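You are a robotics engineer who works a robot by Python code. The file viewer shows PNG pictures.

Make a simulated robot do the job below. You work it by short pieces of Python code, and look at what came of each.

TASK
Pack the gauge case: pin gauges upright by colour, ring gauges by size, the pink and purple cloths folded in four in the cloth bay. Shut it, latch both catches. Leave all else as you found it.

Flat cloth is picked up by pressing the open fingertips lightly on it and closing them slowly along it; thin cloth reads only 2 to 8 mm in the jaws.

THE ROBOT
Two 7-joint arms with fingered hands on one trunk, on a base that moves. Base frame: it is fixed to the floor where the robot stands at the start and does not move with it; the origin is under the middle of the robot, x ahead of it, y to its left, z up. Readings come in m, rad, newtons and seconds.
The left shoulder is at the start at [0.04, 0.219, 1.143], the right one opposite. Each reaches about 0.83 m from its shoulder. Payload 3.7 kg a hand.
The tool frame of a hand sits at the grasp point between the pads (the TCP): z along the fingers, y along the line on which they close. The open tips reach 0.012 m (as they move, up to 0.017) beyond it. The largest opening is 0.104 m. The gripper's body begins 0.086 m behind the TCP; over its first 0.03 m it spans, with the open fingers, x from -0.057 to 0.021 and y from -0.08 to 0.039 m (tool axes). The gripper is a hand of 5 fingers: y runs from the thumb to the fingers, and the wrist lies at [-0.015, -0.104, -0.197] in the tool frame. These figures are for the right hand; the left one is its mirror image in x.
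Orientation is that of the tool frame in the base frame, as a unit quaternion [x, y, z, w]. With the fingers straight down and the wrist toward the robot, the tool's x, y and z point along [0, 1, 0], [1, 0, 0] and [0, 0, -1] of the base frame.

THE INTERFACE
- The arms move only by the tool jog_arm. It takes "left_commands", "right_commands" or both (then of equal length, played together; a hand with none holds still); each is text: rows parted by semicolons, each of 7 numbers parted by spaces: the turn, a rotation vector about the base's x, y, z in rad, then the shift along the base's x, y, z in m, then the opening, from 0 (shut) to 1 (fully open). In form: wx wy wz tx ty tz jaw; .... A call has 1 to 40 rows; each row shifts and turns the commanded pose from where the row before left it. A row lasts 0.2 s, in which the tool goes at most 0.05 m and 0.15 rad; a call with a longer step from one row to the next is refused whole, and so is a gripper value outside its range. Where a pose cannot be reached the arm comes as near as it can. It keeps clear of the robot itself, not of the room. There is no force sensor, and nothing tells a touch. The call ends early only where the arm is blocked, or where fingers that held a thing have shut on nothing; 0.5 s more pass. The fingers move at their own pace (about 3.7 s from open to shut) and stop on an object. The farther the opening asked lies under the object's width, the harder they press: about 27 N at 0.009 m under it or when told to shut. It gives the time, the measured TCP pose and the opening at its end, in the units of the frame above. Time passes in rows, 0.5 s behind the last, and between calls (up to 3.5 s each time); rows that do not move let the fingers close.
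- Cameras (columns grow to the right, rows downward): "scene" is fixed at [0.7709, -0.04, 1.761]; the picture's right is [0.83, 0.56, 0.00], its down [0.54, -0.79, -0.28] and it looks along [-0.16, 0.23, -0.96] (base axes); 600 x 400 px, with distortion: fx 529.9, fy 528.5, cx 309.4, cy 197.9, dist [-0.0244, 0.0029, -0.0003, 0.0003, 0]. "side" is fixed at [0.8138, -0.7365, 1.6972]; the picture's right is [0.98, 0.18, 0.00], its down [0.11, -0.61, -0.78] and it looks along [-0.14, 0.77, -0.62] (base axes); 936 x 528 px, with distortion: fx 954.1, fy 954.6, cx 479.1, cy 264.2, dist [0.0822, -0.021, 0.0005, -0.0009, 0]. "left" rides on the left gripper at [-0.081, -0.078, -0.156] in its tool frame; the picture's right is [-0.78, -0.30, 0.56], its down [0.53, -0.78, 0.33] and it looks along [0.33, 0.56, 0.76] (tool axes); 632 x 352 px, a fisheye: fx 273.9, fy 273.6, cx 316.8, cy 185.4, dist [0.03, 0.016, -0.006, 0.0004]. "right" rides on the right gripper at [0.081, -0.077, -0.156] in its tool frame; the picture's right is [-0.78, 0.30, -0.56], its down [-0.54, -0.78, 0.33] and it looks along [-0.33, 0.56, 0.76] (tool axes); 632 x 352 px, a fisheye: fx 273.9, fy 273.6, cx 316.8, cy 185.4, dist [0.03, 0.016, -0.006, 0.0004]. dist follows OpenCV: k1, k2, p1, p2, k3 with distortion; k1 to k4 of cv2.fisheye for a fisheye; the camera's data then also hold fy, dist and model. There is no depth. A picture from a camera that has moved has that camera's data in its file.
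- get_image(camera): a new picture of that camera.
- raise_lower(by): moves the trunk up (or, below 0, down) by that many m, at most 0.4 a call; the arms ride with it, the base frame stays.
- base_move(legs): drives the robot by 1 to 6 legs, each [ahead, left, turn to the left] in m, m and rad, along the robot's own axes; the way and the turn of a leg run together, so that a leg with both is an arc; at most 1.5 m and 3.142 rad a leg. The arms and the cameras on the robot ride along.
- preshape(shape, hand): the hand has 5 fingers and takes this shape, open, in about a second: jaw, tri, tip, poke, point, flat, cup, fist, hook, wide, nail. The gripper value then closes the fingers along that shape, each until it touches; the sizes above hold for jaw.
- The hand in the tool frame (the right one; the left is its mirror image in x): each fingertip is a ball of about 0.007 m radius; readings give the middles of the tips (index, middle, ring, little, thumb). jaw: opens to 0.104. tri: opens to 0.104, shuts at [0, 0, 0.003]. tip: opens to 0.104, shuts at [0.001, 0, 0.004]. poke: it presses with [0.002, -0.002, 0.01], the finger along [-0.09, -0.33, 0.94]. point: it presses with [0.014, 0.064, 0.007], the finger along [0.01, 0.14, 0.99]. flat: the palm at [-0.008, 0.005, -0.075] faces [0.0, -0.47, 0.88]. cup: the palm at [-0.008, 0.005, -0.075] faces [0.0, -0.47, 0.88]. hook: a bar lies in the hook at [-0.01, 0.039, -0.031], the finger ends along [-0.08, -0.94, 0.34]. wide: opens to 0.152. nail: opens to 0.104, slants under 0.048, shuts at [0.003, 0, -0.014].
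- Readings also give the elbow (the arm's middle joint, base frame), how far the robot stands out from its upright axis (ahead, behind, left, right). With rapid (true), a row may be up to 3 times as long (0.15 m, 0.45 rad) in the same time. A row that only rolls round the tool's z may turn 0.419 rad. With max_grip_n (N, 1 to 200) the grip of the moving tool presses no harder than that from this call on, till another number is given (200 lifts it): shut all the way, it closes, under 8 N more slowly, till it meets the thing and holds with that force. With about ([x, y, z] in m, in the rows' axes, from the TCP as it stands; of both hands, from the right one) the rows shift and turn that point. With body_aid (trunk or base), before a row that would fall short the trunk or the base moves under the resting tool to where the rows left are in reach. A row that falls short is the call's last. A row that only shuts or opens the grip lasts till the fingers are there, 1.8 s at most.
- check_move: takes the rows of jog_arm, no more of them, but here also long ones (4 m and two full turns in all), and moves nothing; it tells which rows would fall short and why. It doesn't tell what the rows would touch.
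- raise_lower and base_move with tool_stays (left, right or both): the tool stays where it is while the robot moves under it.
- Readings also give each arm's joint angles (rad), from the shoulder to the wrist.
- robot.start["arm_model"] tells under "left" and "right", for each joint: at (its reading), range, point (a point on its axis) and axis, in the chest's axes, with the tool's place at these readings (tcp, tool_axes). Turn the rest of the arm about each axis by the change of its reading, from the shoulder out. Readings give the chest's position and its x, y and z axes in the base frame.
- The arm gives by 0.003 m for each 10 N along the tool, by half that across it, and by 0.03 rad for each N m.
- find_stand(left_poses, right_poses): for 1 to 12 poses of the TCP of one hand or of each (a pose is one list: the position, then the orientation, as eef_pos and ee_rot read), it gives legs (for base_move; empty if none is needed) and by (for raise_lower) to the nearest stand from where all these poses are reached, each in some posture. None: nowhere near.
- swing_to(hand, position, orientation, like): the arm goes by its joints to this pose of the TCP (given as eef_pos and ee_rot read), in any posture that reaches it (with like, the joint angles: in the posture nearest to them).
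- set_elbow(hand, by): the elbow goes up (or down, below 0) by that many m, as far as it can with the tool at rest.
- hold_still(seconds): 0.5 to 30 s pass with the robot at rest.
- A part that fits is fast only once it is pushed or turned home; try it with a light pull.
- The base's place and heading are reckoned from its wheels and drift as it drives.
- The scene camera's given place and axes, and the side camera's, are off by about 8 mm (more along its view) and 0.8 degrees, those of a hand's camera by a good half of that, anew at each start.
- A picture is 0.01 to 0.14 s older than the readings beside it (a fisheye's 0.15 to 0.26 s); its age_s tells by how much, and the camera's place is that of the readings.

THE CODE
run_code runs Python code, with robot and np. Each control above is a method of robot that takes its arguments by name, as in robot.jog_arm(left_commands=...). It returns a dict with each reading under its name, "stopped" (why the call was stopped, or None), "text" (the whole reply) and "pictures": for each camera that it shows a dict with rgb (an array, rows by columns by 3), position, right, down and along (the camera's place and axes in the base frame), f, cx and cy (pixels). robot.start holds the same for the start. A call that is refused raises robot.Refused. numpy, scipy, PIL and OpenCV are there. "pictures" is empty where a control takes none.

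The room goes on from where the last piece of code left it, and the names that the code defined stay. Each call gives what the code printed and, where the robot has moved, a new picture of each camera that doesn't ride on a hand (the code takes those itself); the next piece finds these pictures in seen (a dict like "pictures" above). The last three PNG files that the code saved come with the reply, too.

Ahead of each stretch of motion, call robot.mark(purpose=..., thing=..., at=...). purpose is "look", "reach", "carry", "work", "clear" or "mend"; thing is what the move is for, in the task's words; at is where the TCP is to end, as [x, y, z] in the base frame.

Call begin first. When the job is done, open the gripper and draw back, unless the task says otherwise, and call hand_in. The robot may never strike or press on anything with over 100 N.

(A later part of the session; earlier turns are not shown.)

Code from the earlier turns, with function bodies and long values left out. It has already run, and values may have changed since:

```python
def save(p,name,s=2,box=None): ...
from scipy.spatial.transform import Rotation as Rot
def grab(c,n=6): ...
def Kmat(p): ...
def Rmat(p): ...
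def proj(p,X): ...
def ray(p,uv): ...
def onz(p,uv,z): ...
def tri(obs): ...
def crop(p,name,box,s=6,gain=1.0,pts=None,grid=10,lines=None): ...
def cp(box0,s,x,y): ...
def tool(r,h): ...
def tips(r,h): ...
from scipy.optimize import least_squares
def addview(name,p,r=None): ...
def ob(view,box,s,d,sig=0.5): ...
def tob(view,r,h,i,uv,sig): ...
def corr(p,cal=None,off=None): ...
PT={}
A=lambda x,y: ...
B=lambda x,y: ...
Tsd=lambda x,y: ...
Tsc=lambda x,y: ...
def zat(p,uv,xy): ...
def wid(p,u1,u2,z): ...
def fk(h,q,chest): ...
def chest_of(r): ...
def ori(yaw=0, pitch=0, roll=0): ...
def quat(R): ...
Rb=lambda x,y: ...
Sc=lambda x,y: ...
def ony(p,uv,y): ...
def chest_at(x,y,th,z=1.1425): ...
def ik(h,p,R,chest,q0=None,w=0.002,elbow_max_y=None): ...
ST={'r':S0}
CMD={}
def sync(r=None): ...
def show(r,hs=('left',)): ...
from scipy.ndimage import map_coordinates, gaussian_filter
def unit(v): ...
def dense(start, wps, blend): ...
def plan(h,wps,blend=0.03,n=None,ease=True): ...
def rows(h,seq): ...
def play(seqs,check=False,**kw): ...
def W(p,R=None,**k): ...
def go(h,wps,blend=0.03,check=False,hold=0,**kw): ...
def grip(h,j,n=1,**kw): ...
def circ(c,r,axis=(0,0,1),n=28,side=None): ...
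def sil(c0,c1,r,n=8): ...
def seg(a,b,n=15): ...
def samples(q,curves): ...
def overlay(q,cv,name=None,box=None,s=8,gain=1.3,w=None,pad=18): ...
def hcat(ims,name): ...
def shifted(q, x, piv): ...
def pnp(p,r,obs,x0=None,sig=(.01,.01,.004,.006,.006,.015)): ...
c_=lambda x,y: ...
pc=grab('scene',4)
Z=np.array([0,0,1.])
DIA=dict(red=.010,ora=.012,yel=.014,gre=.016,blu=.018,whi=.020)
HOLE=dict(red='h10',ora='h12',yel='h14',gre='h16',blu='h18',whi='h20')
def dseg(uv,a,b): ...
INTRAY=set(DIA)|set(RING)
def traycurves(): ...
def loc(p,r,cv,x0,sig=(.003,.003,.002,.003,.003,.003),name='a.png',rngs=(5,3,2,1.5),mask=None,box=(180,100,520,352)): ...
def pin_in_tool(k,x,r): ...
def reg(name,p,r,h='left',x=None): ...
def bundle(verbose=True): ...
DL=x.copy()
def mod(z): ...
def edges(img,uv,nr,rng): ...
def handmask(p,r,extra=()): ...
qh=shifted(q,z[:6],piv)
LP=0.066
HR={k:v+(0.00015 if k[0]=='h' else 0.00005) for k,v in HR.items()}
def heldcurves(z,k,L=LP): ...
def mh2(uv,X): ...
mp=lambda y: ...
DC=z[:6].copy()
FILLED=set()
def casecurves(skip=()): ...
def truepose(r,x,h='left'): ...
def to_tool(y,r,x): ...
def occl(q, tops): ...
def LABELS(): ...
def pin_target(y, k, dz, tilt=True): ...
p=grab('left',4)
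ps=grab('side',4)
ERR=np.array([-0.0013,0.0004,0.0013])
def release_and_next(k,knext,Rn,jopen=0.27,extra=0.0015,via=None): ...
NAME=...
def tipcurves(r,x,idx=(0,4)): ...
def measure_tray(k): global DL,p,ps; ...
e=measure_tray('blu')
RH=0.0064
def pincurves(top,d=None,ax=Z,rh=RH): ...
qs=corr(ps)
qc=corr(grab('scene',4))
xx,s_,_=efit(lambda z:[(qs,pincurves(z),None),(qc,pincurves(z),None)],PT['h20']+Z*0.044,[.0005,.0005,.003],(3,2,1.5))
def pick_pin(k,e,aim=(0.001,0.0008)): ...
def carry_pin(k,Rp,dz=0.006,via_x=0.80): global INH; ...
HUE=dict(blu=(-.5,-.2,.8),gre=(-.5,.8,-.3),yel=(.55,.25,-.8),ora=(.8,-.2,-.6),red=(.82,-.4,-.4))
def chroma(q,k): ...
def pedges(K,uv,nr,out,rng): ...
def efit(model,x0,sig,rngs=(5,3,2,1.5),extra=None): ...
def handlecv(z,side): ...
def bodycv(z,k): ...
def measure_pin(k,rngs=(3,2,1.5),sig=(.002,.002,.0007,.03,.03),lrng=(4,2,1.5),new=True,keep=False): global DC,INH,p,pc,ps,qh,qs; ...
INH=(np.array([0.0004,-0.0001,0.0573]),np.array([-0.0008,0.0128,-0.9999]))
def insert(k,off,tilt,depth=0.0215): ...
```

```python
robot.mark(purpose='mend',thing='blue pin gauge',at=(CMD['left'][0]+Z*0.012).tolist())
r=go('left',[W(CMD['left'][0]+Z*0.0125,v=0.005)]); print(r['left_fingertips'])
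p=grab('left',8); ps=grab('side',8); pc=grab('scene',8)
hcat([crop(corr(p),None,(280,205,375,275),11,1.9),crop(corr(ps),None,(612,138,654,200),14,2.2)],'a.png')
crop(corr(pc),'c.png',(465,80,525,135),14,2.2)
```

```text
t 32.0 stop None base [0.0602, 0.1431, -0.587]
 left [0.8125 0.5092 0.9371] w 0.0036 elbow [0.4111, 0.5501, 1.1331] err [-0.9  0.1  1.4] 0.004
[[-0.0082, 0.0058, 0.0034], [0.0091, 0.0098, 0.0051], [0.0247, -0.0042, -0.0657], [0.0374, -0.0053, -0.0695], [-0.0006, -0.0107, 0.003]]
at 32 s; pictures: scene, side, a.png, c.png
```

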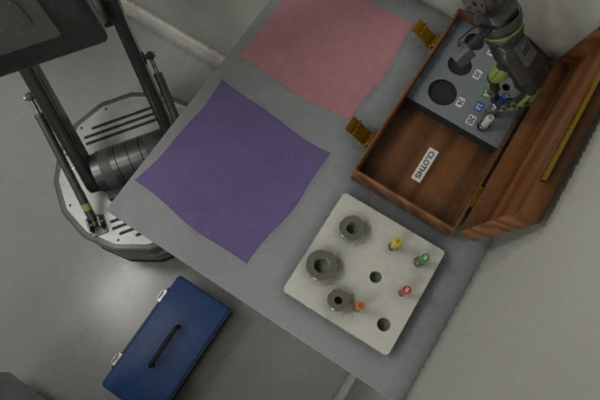

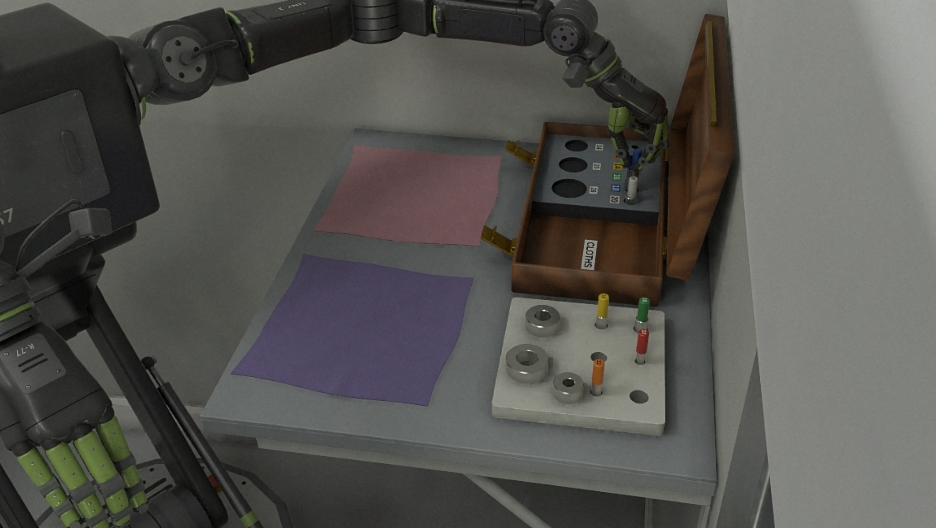

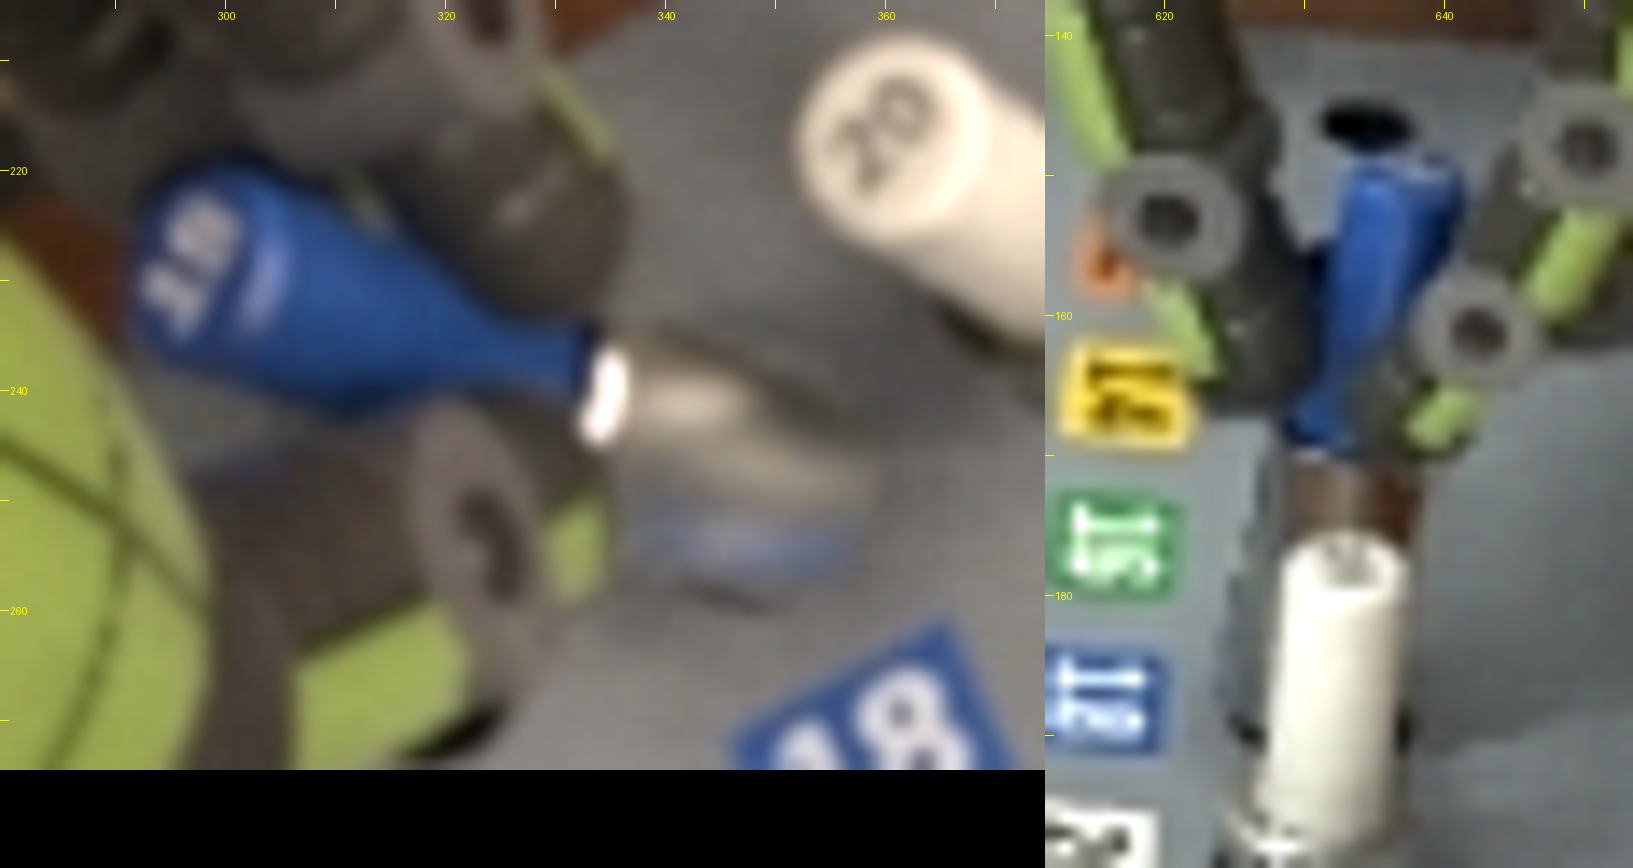

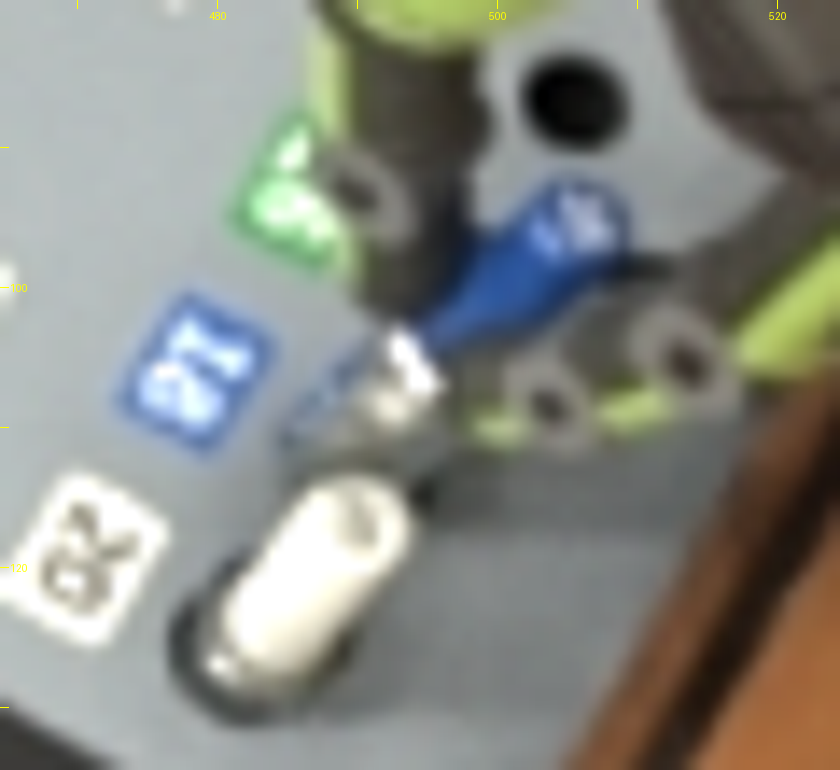

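```python
q=corr(p); piv=tool(r,'left')[0]; qs=corr(ps); qc=corr(pc)
x=loc(p,r,casecurves(['h18']),DC,(.002,.002,.0007,.003,.003,.003),name=None,rngs=(3,2,1.5)); DC=x; qh=shifted(q,x,piv)
top,res=tri([(qh,cp((280,205),11,192,265)),(qs,cp((612,138),14,358,168)),(qc,cp((465,80),14,578,220))]); print(top,res)
P,R=truepose(r,DC); g=P+R@np.array([0.0015,0.0,0.004]); ax=unit(top-g); b=top-ax*LP; print(ax,b-PT['h18'])
INH=(R.T@(b-P),R.T@ax)
y=measure_pin('blu',new=False,sig=(.002,.002,.001,.04,.04))
crop(qc,'c.png',(465,80,525,135),14,2.2,pts=samples(qc,bodycv(y,'blu')+handlecv(y,0))[0])
```

```text
loc [ 1.6 -5.9 -4.  -4.   2.  -4.8] sd [0.2  0.26 0.45 2.54 2.97 1.46]
[0.8171 0.5064 0.9526] [array([ 0.3, -0.2]), array([0.1, 0. ]), array([ 0. , -0.2])]
[0.1232 0.0714 0.9898] [-0.0055 -0.0024  0.0028]
DC [ 1.6 -5.9 -4.  -4.3  2.4 -4.7] 
offset [-3.59 -2.38  1.  ] tilt [0.105 0.086] sd [ 0.49  0.6   0.44 10.31 12.33] inh (array([-0.0003, -0.0036,  0.0477]), array([ 0.0575,  0.111 , -0.9922])) at grip [ 0.0028  0.0024 -0.0059]
at 32 s; pictures: b.png, c.png
```

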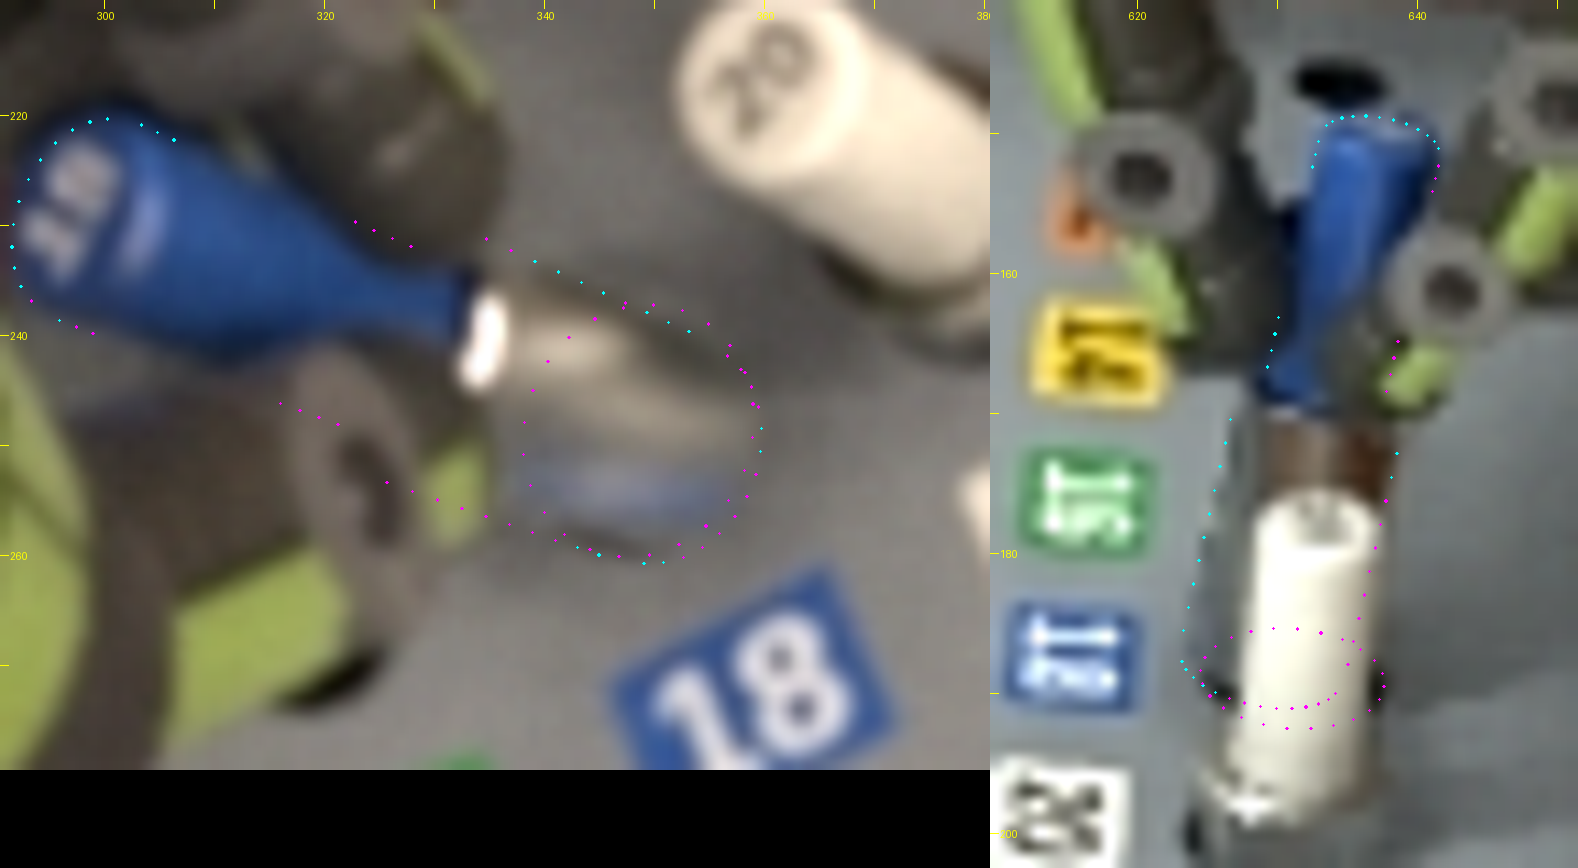

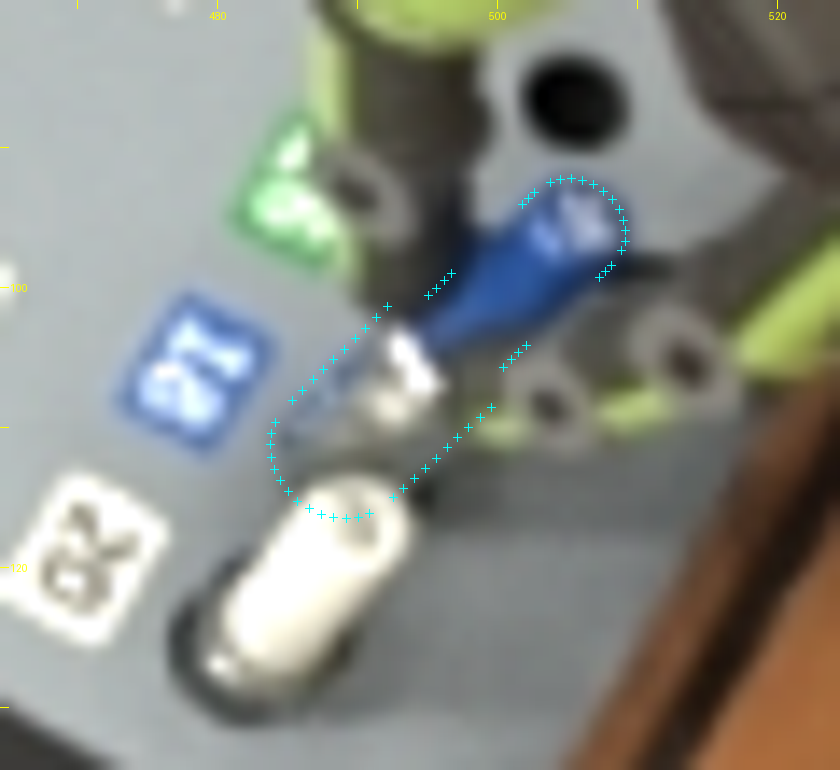

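```python
y=np.r_[PT['h18']+[-0.004,-0.0024,0.0018],0.11,0.08]; INH=to_tool(y,ST['r'],DC)
t,Rt=pin_target(y,'blu',0.004)
r=go('left',[W(t,Rt,v=0.004,w=0.05)]); print(r['left_fingertips'])
y=measure_pin('blu',sig=(.002,.002,.001,.03,.03))
crop(corr(pc),'c.png',(465,80,525,135),14,2.2,pts=samples(corr(pc),bodycv(y,'blu')+handlecv(y,0))[0])
```

```text
t 33.3 stop None base [0.0602, 0.1431, -0.587]
 left [0.8107 0.5087 0.9386] w 0.0051 elbow [0.3961, 0.5599, 1.1741] err [-1.6  1.   0.6] 0.007
[[-0.0079, 0.0063, 0.0033], [0.0097, 0.0101, 0.0046], [0.0247, -0.0042, -0.0657], [0.0374, -0.0053, -0.0695], [0.0005, -0.01, 0.0022]]
DC [ 1.8 -6.1 -3.8 -4.3  2.8 -4. ] 
offset [1.01 2.34 4.03] tilt [-0.037 -0.045] sd [0.42 0.37 0.42 8.49 7.44] inh (array([ 0.0015, -0.0023,  0.0465]), array([ 0.0042,  0.0763, -0.9971])) at grip [ 0.0017  0.0018 -0.0074]
at 33 s; pictures: scene, side, b.png, c.png
```

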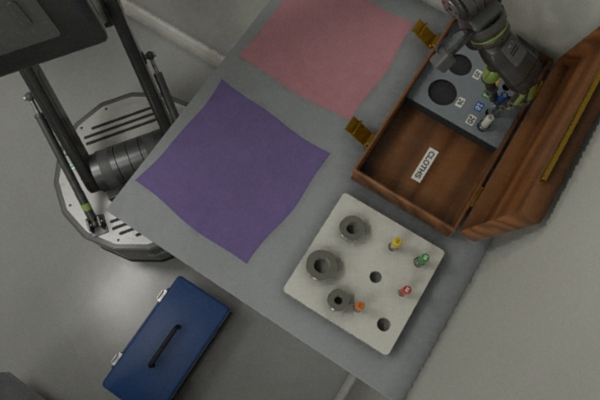

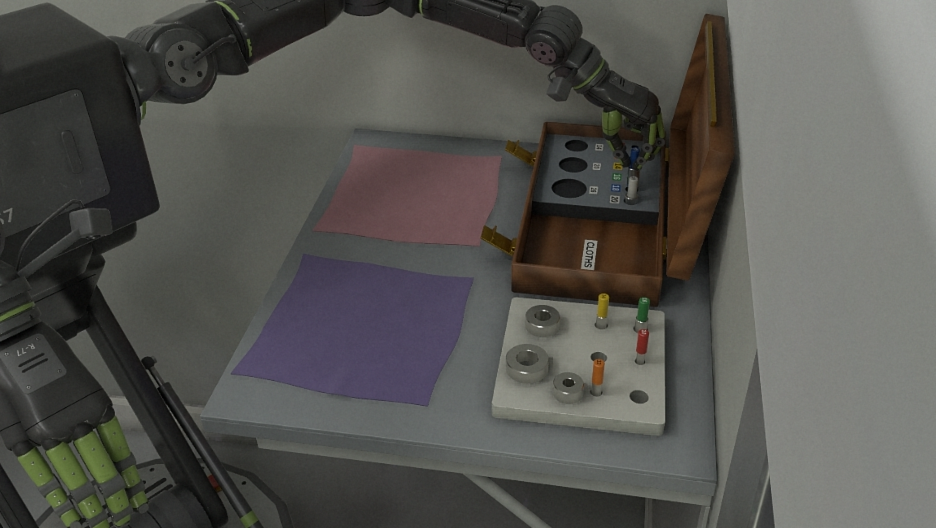

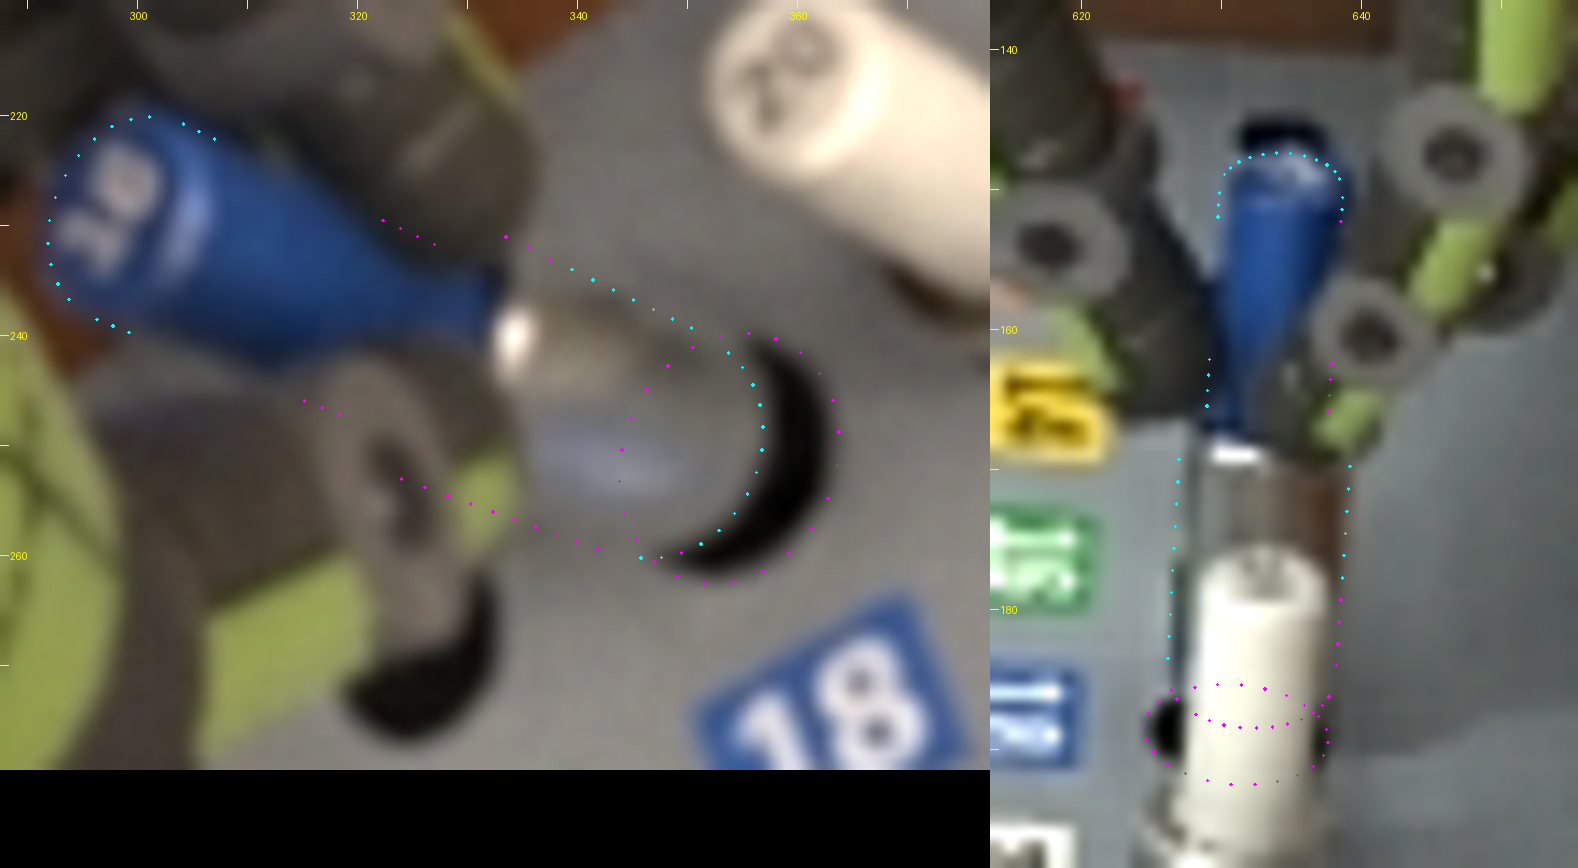

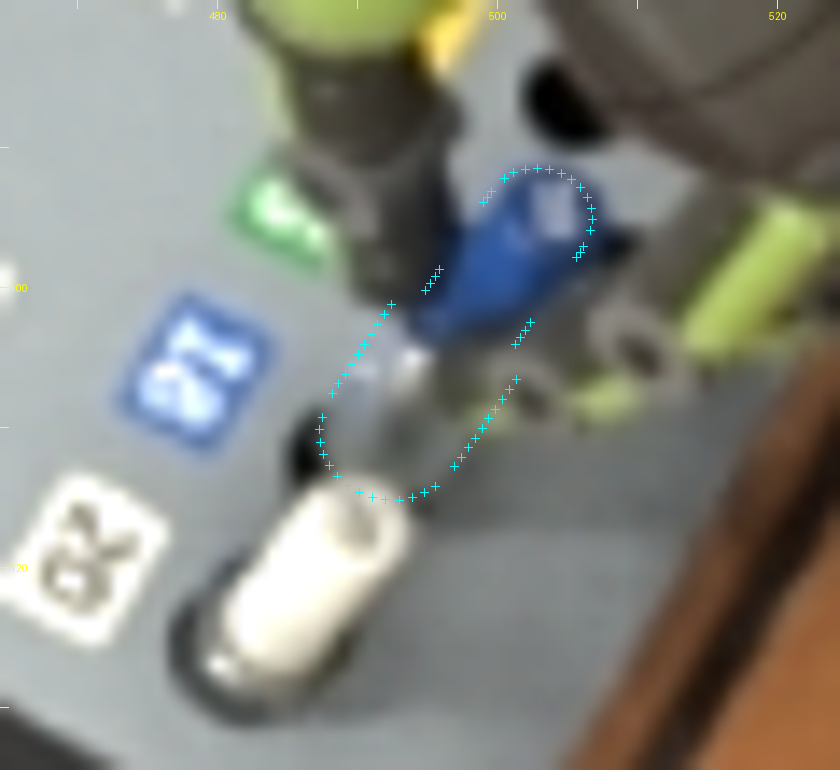

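```python
y=np.r_[PT['h18']+[0.0008,0.0020,0.0043],-0.02,-0.03]; INH=to_tool(y,ST['r'],DC)
t,Rt=pin_target(y,'blu',0.0008)
r=go('left',[W(t,Rt,v=0.003,w=0.03)]); print(r['left_fingertips'])
P,R=truepose(r,DC); print('predicted',(P+R@INH[0]-PT['h18'])*1000,R@INH[1])
y=measure_pin('blu',sig=(.001,.001,.0007,.02,.02),rngs=(1.5,1.5))
hcat([crop(corr(p),None,(325,225,370,270),20,2.2),crop(corr(ps),None,(618,160,646,200),22,2.4)],'c.png')
```

```text
t 34.0 stop None base [0.0602, 0.1431, -0.587]
 left [0.8112 0.5084 0.9364] w 0.0055 elbow [0.3969, 0.559, 1.17] err [-1.2  1.3  1.8] 0.003
[[-0.0085, 0.0061, 0.0021], [0.0091, 0.0103, 0.0045], [0.0247, -0.0042, -0.0657], [0.0374, -0.0053, -0.0695], [0.0005, -0.01, 0.0022]]
predicted [0.574  0.335  1.9806] [-0.0043 -0.0003  1.    ]
DC [ 2.3 -6.3 -3.2 -1.4  2.7 -5. ] 
offset [1.08 0.27 2.52] tilt [-0.008 -0.008] sd [0.37 0.36 0.48 8.66 7.  ] inh (array([ 0.0012, -0.0025,  0.0463]), array([ 0.0146,  0.0899, -0.9958])) at grip [ 0.002   0.0024 -0.0075]
at 34 s; pictures: scene, side, b.png, c.png
```

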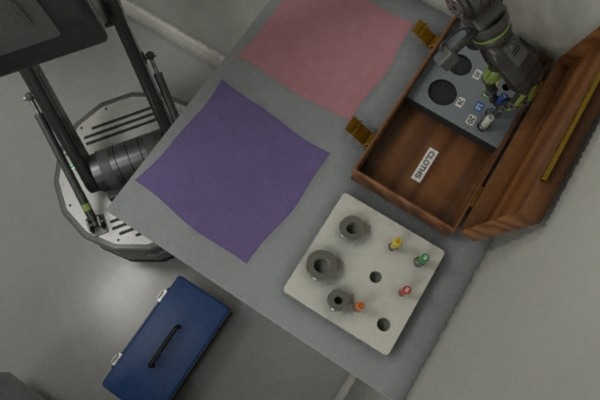

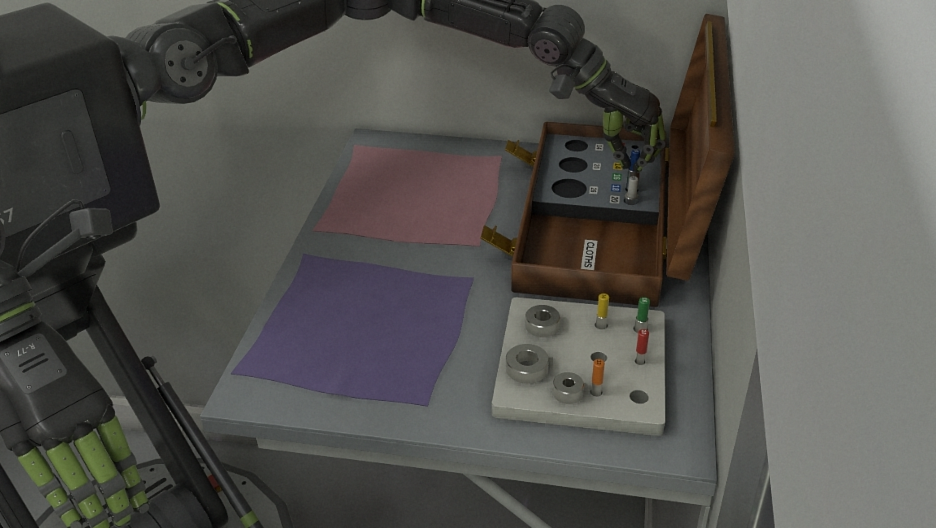

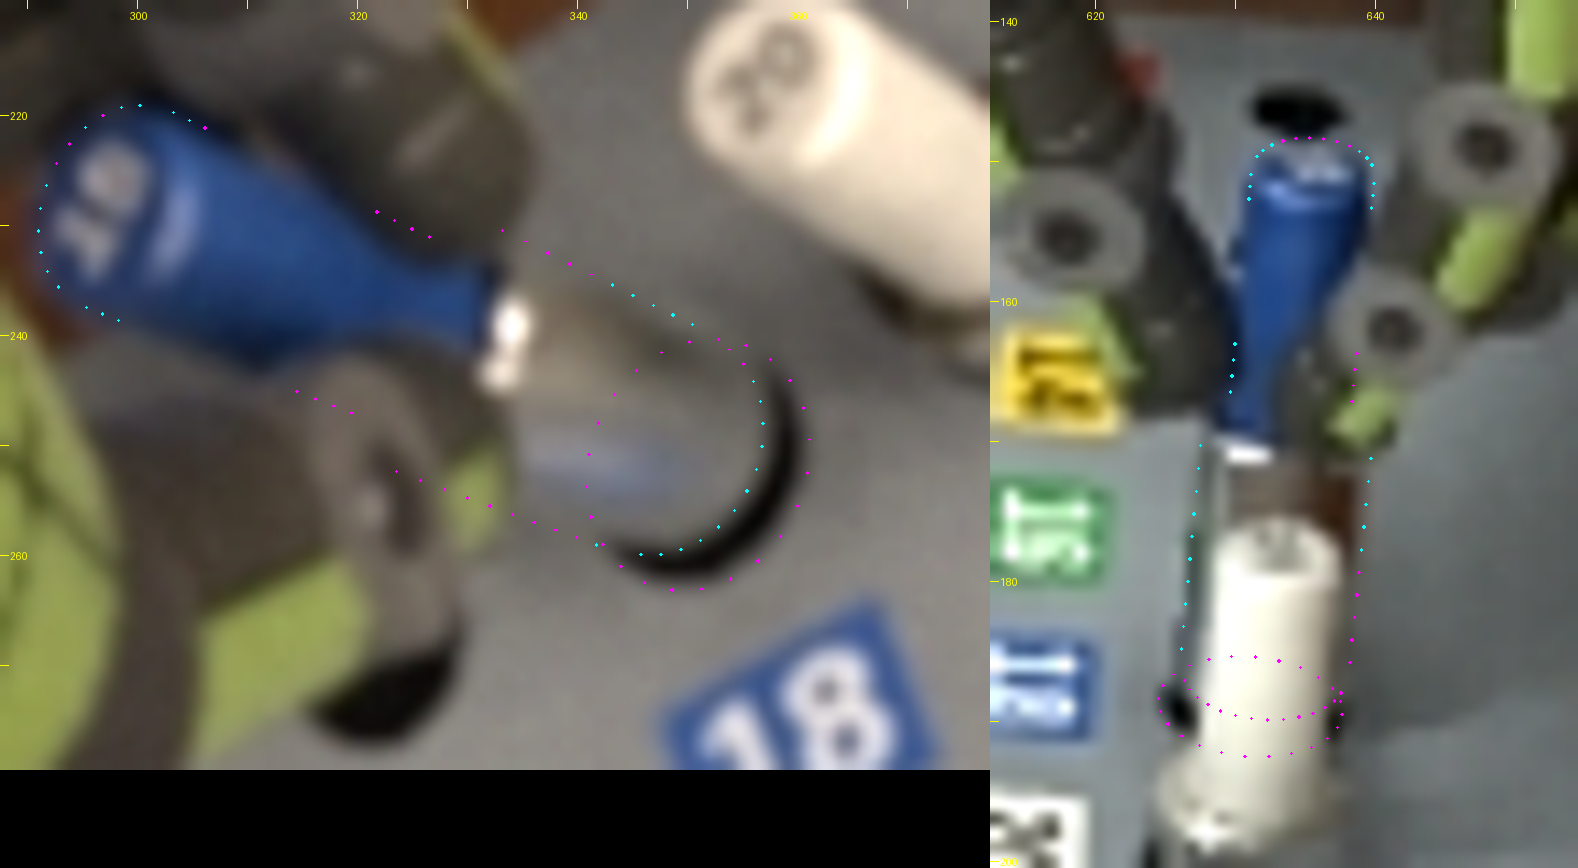

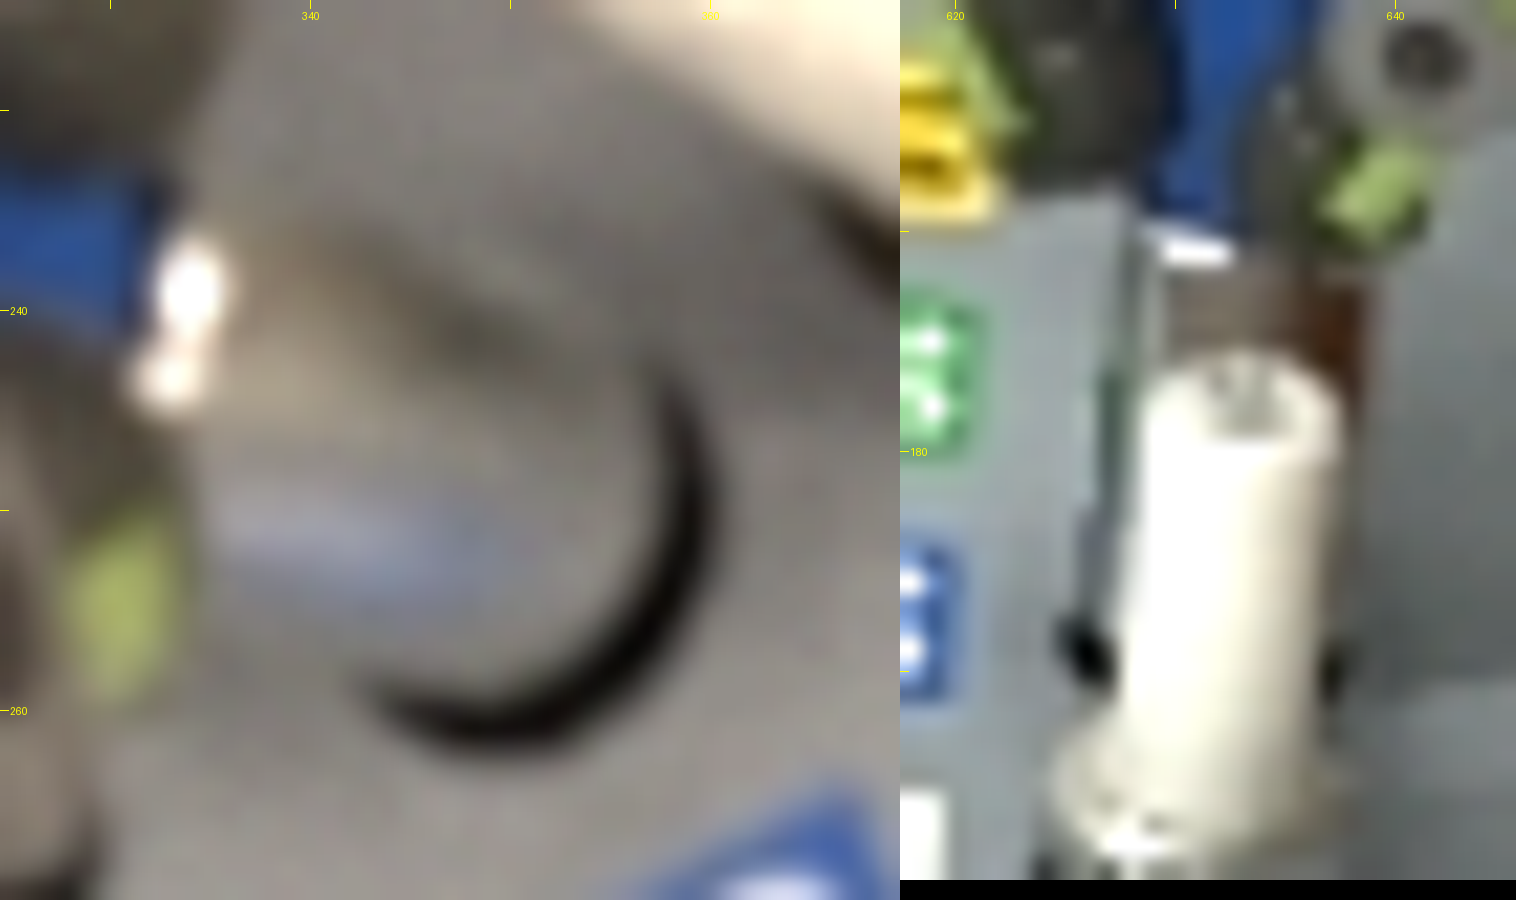

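```python
def peek(k,name='c.png'):
    global p,ps
    p=grab('left',6); ps=grab('side',6); u=proj(corr(ps),PT[HOLE[k]])[0].astype(int)
    hcat([crop(corr(p),None,(285,205,380,280),10,2.0),crop(corr(ps),None,(u[0]-18,u[1]-45,u[0]+22,u[1]+12),14,2.2)],name)
c=CMD['left'][0].copy(); d=np.array([-0.0008,0.0001,0])
r=go('left',[W(c+d-Z*0.001,v=0.001),W(c+d-Z*0.006,v=0.002)],blend=0.0003); print(r['left_fingertips']); peek('blu')
```

```text
t 35.4 stop None base [0.0602, 0.1431, -0.587]
 left [0.8105 0.5081 0.9299] w 0.0052 elbow [0.3981, 0.5591, 1.168] err [-1.1  0.9  1.3] 0.003
[[-0.0087, 0.0063, 0.0037], [0.0091, 0.0103, 0.0045], [0.0247, -0.0042, -0.0657], [0.0374, -0.0053, -0.0695], [0.001, -0.0097, 0.0021]]
at 35 s; pictures: scene, side, c.png
```

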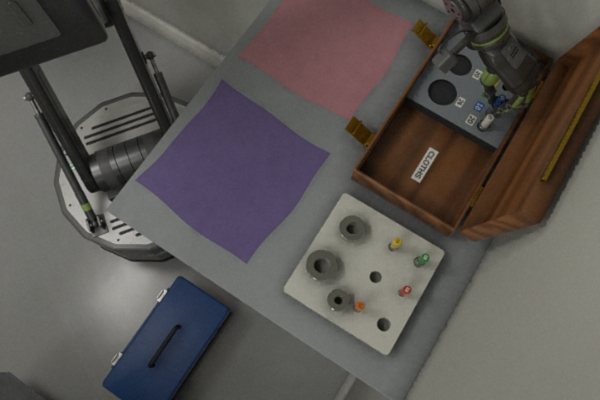

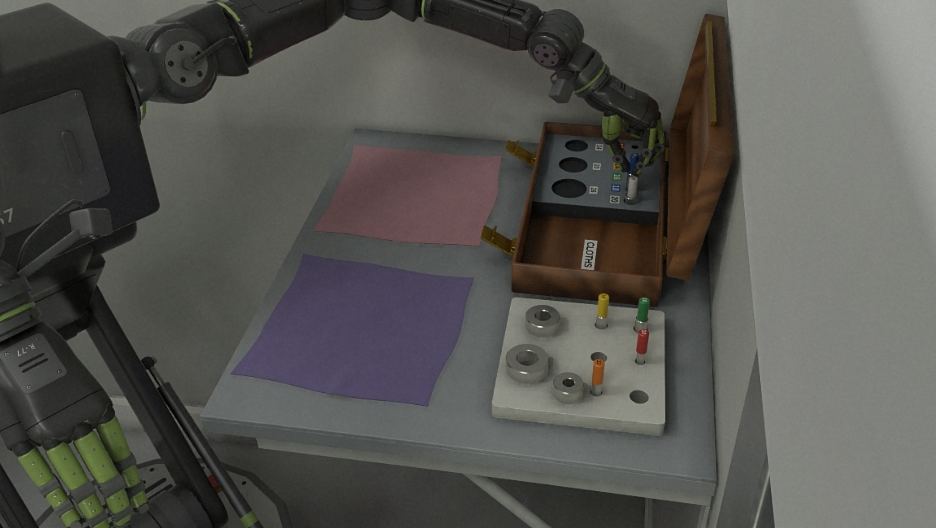

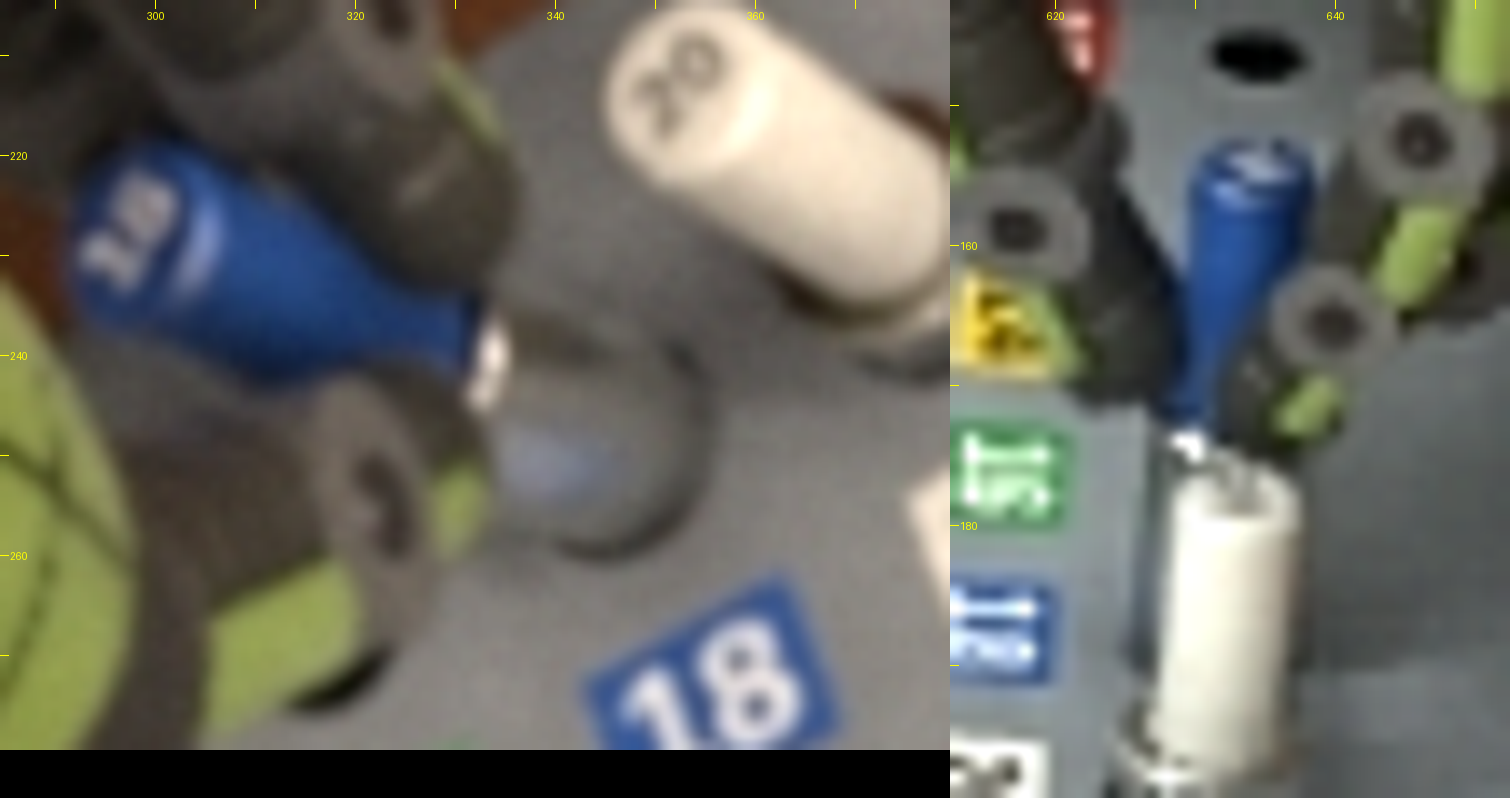

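```python
robot.mark(purpose='carry',thing='blue pin gauge',at=(CMD['left'][0]-Z*0.019).tolist())
r=go('left',[W(CMD['left'][0]-Z*0.019,v=0.006)])
assert tool(r,'left')[0][2]-CMD['left'][0][2]<0.004
r=release_and_next('blu','gre',ori(-25),extra=0)
e=measure_tray('gre')
crop(corr(ps),'c.png',(600,150,670,215),10,1.8)
```

```text
t 36.9 stop None base [0.0602, 0.1431, -0.587]
 left [0.8101 0.5085 0.9111] w 0.0052 elbow [0.4001, 0.5579, 1.1621] err [-1.5  1.3  1.5] 0.003
t 38.4 stop None base [0.0602, 0.1431, -0.587]
 left [0.8107 0.5081 0.9114] w 0.0310 elbow [0.4001, 0.5582, 1.1599] err [-0.9  0.9  1.8] 0.003
t 41.3 stop None base [0.0602, 0.1431, -0.587]
 left [0.8463 0.2039 0.9429] w 0.0310 elbow [0.5059, 0.388, 1.0519] err [-1.2  0.2  1.2] 0.009
DL [-2.1 -5.6 -1.4  0.4 -2.  -6.2] sd [0.17 0.12 0.28 2.47 2.51 1.54] in tool [ 0.3239  0.6239 18.0809]
at 41 s; pictures: scene, side, a.png, c.png
```

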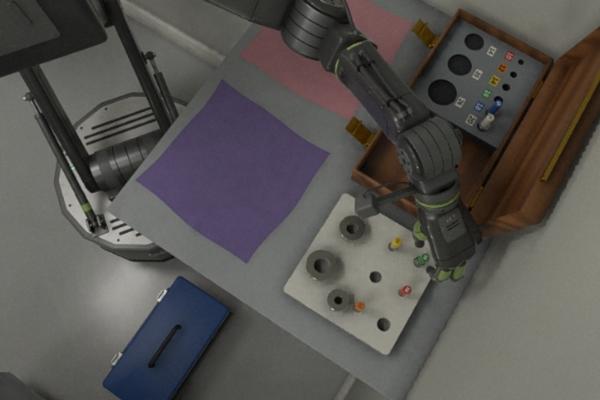

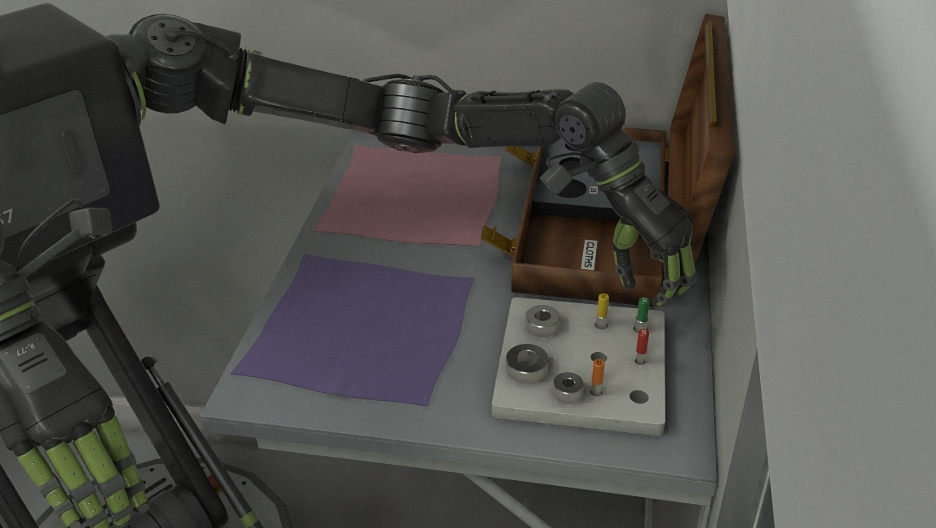

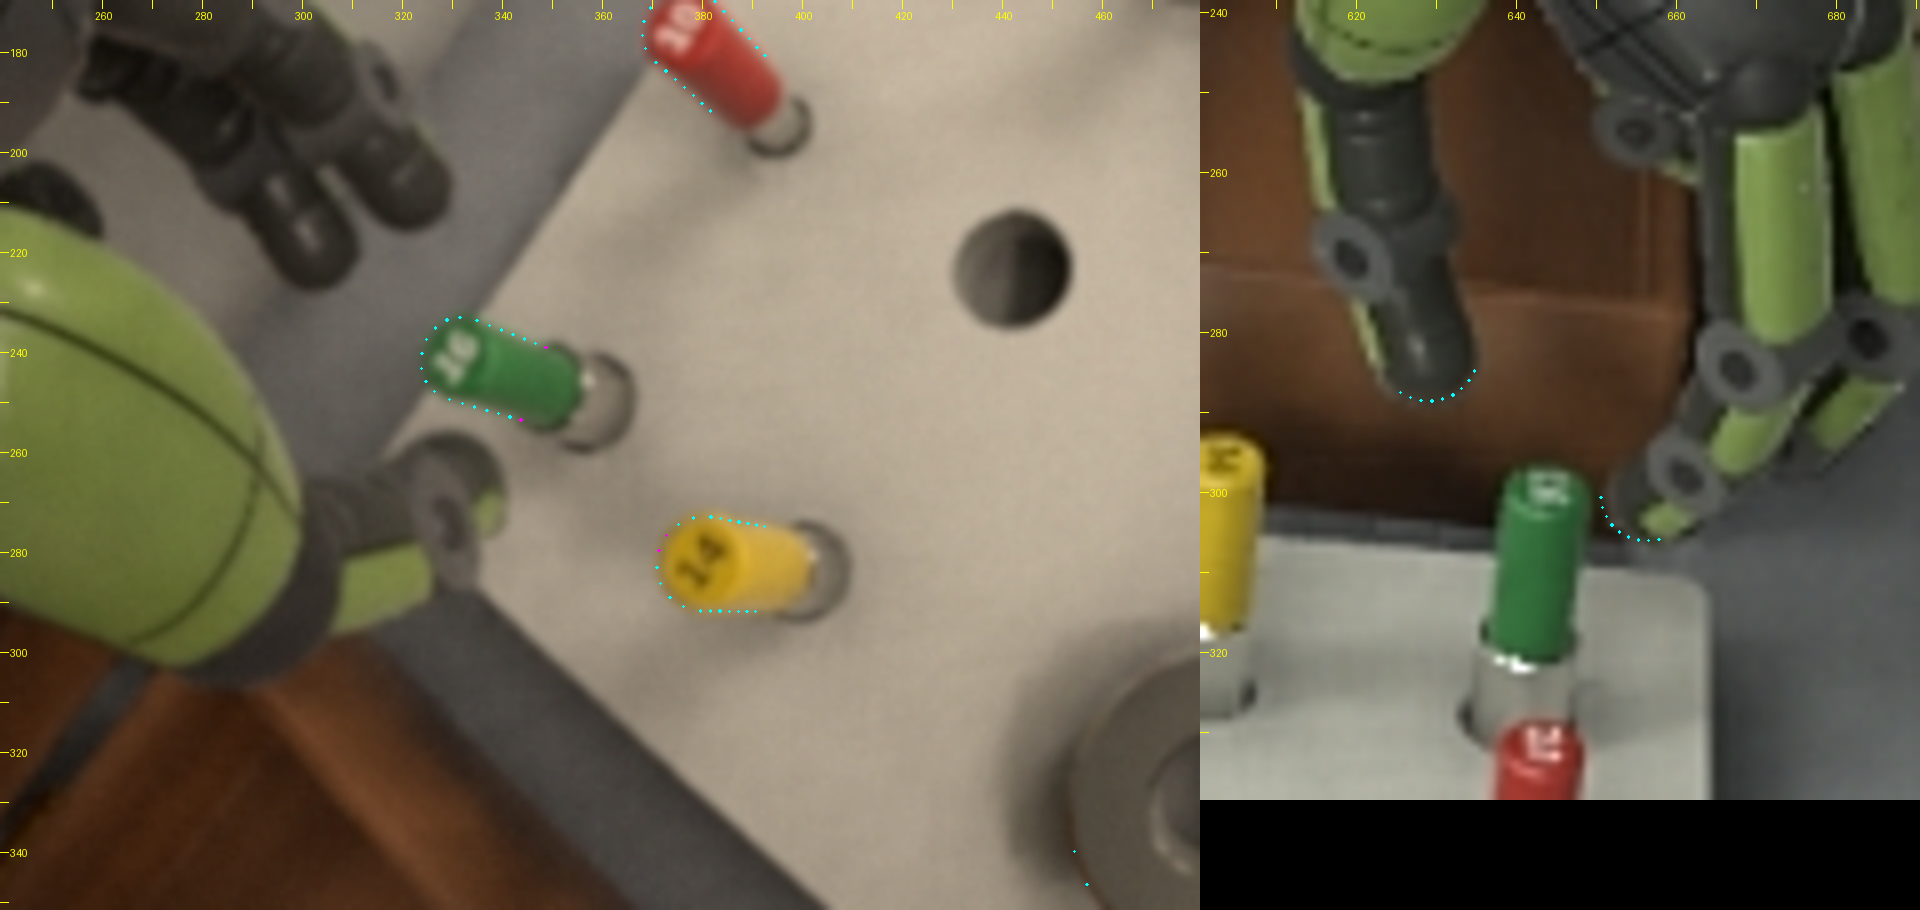

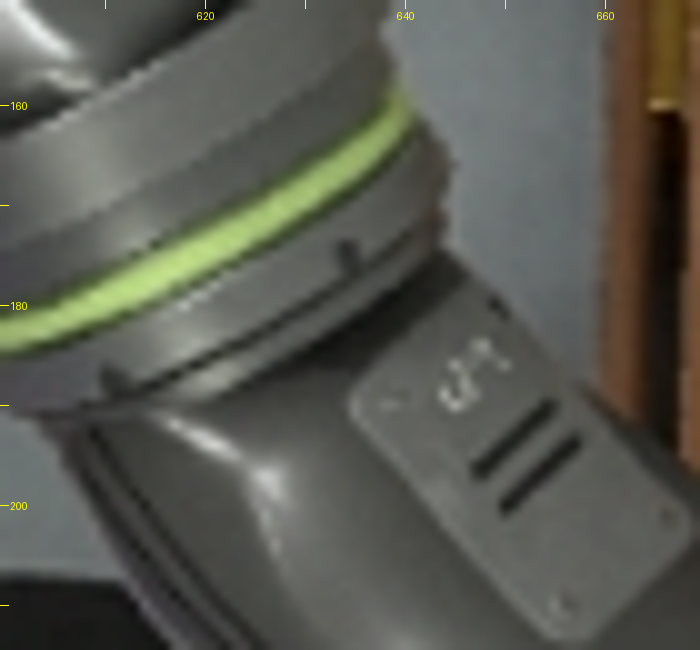

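```python
def carry_pin(k,Rp,dz=0.004,via=None):
    global INH
    r=ST['r']; c=CMD['left'][0].copy(); P,R=truepose(r,DL); Rc=CMD['left'][1]
    b=R.T@(PT[k]-Z*LP-P); INH=(b+R.T@np.array([0.0003,0,0]),R.T@Z); print('inh',INH)
    t=PT[HOLE[k]]+Z*dz-Rp@INH[0]-DC[:3]-ERR
    robot.mark(purpose='carry',thing=NAME[k],at=(t-Z*(dz+0.022)).tolist())
    H=c[2]+0.09; Rm=Rot.from_rotvec(0.35*Rot.from_matrix(Rp@Rc.T).as_rotvec()).as_matrix()@Rc
    via=via or [0.80,max(0.24,c[1]+0.06)]
    w=[W(c+Z*0.025,v=0.01,b=0.003),W([c[0],c[1],H-0.003],v=0.03,b=0.018),W(list(via)+[H],Rm,v=0.045,b=0.03),W([t[0],t[1],H],Rp,v=0.045,b=0.018),W(t,v=0.02)]
    return go('left',w,blend=0.035)
pick_pin('gre',e); carry_pin('gre',ori(0,0.5),via=[0.79,0.225])
print(ST['r']['left_fingertips'])
y=measure_pin('gre')
for k in ['whi','blu']:
    xx,s_,_=efit(lambda z:[(qh,pincurves(z),None),(corr(pc),pincurves(z),None)],PT[HOLE[k]]+Z*0.042,[.0005,.0005,.003],(3,2,1.5)); print(k,'top',xx)
hcat([crop(corr(p),None,(325,195,420,275),10,2.0),crop(corr(pc),None,(470,70,525,135),12,2.0)],'c.png')
```

```text
t 42.6 stop None base [0.0602, 0.1431, -0.587]
 left [0.8452 0.2037 0.9159] w 0.0232 elbow [0.501, 0.39, 1.0411] err [-1.8  0.6  1.3] 0.009
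t 44.3 stop None base [0.0602, 0.1431, -0.587]
 left [0.846  0.2036 0.9158] w 0.0064 elbow [0.5021, 0.3899, 1.041] err [-1.   0.5  1.2] 0.009
[[-0.0088, 0.0062, 0.0023], [0.0094, 0.0095, 0.0048], [0.0253, -0.0071, -0.0609], [0.0357, -0.0085, -0.0654], [-0.0013, -0.0123, 0.0021]]
inh (array([0.0011, 0.0011, 0.057 ]), array([-0.0066, -0.001 , -1.    ]))
t 48.3 stop None base [0.0602, 0.1431, -0.587]
 left [0.8106 0.5407 0.9491] w 0.0042 elbow [0.4089, 0.552, 1.1382] err [-0.8  0.5  1.8] 0.002
[[-0.0079, 0.0055, 0.0045], [0.0094, 0.0095, 0.0048], [0.0251, -0.0045, -0.0662], [0.0372, -0.0051, -0.0701], [-0.0001, -0.0105, 0.003]]
DC [ 1.5 -6.4 -3.5 -2.9  4.1 -5.1] 
offset [-0.39 -0.75  3.93] tilt [-0.031  0.018] sd [0.37 0.55 0.56 7.48 9.91] inh (array([0.0004, 0.0013, 0.0572]), array([ 0.0161, -0.0277, -0.9995])) at grip [ 0.0013 -0.0002  0.0032]
whi top [0.8152 0.4726 0.925 ]
blu top [0.8146 0.5039 0.9263]
at 48 s; pictures: scene, side, b.png, c.png
```

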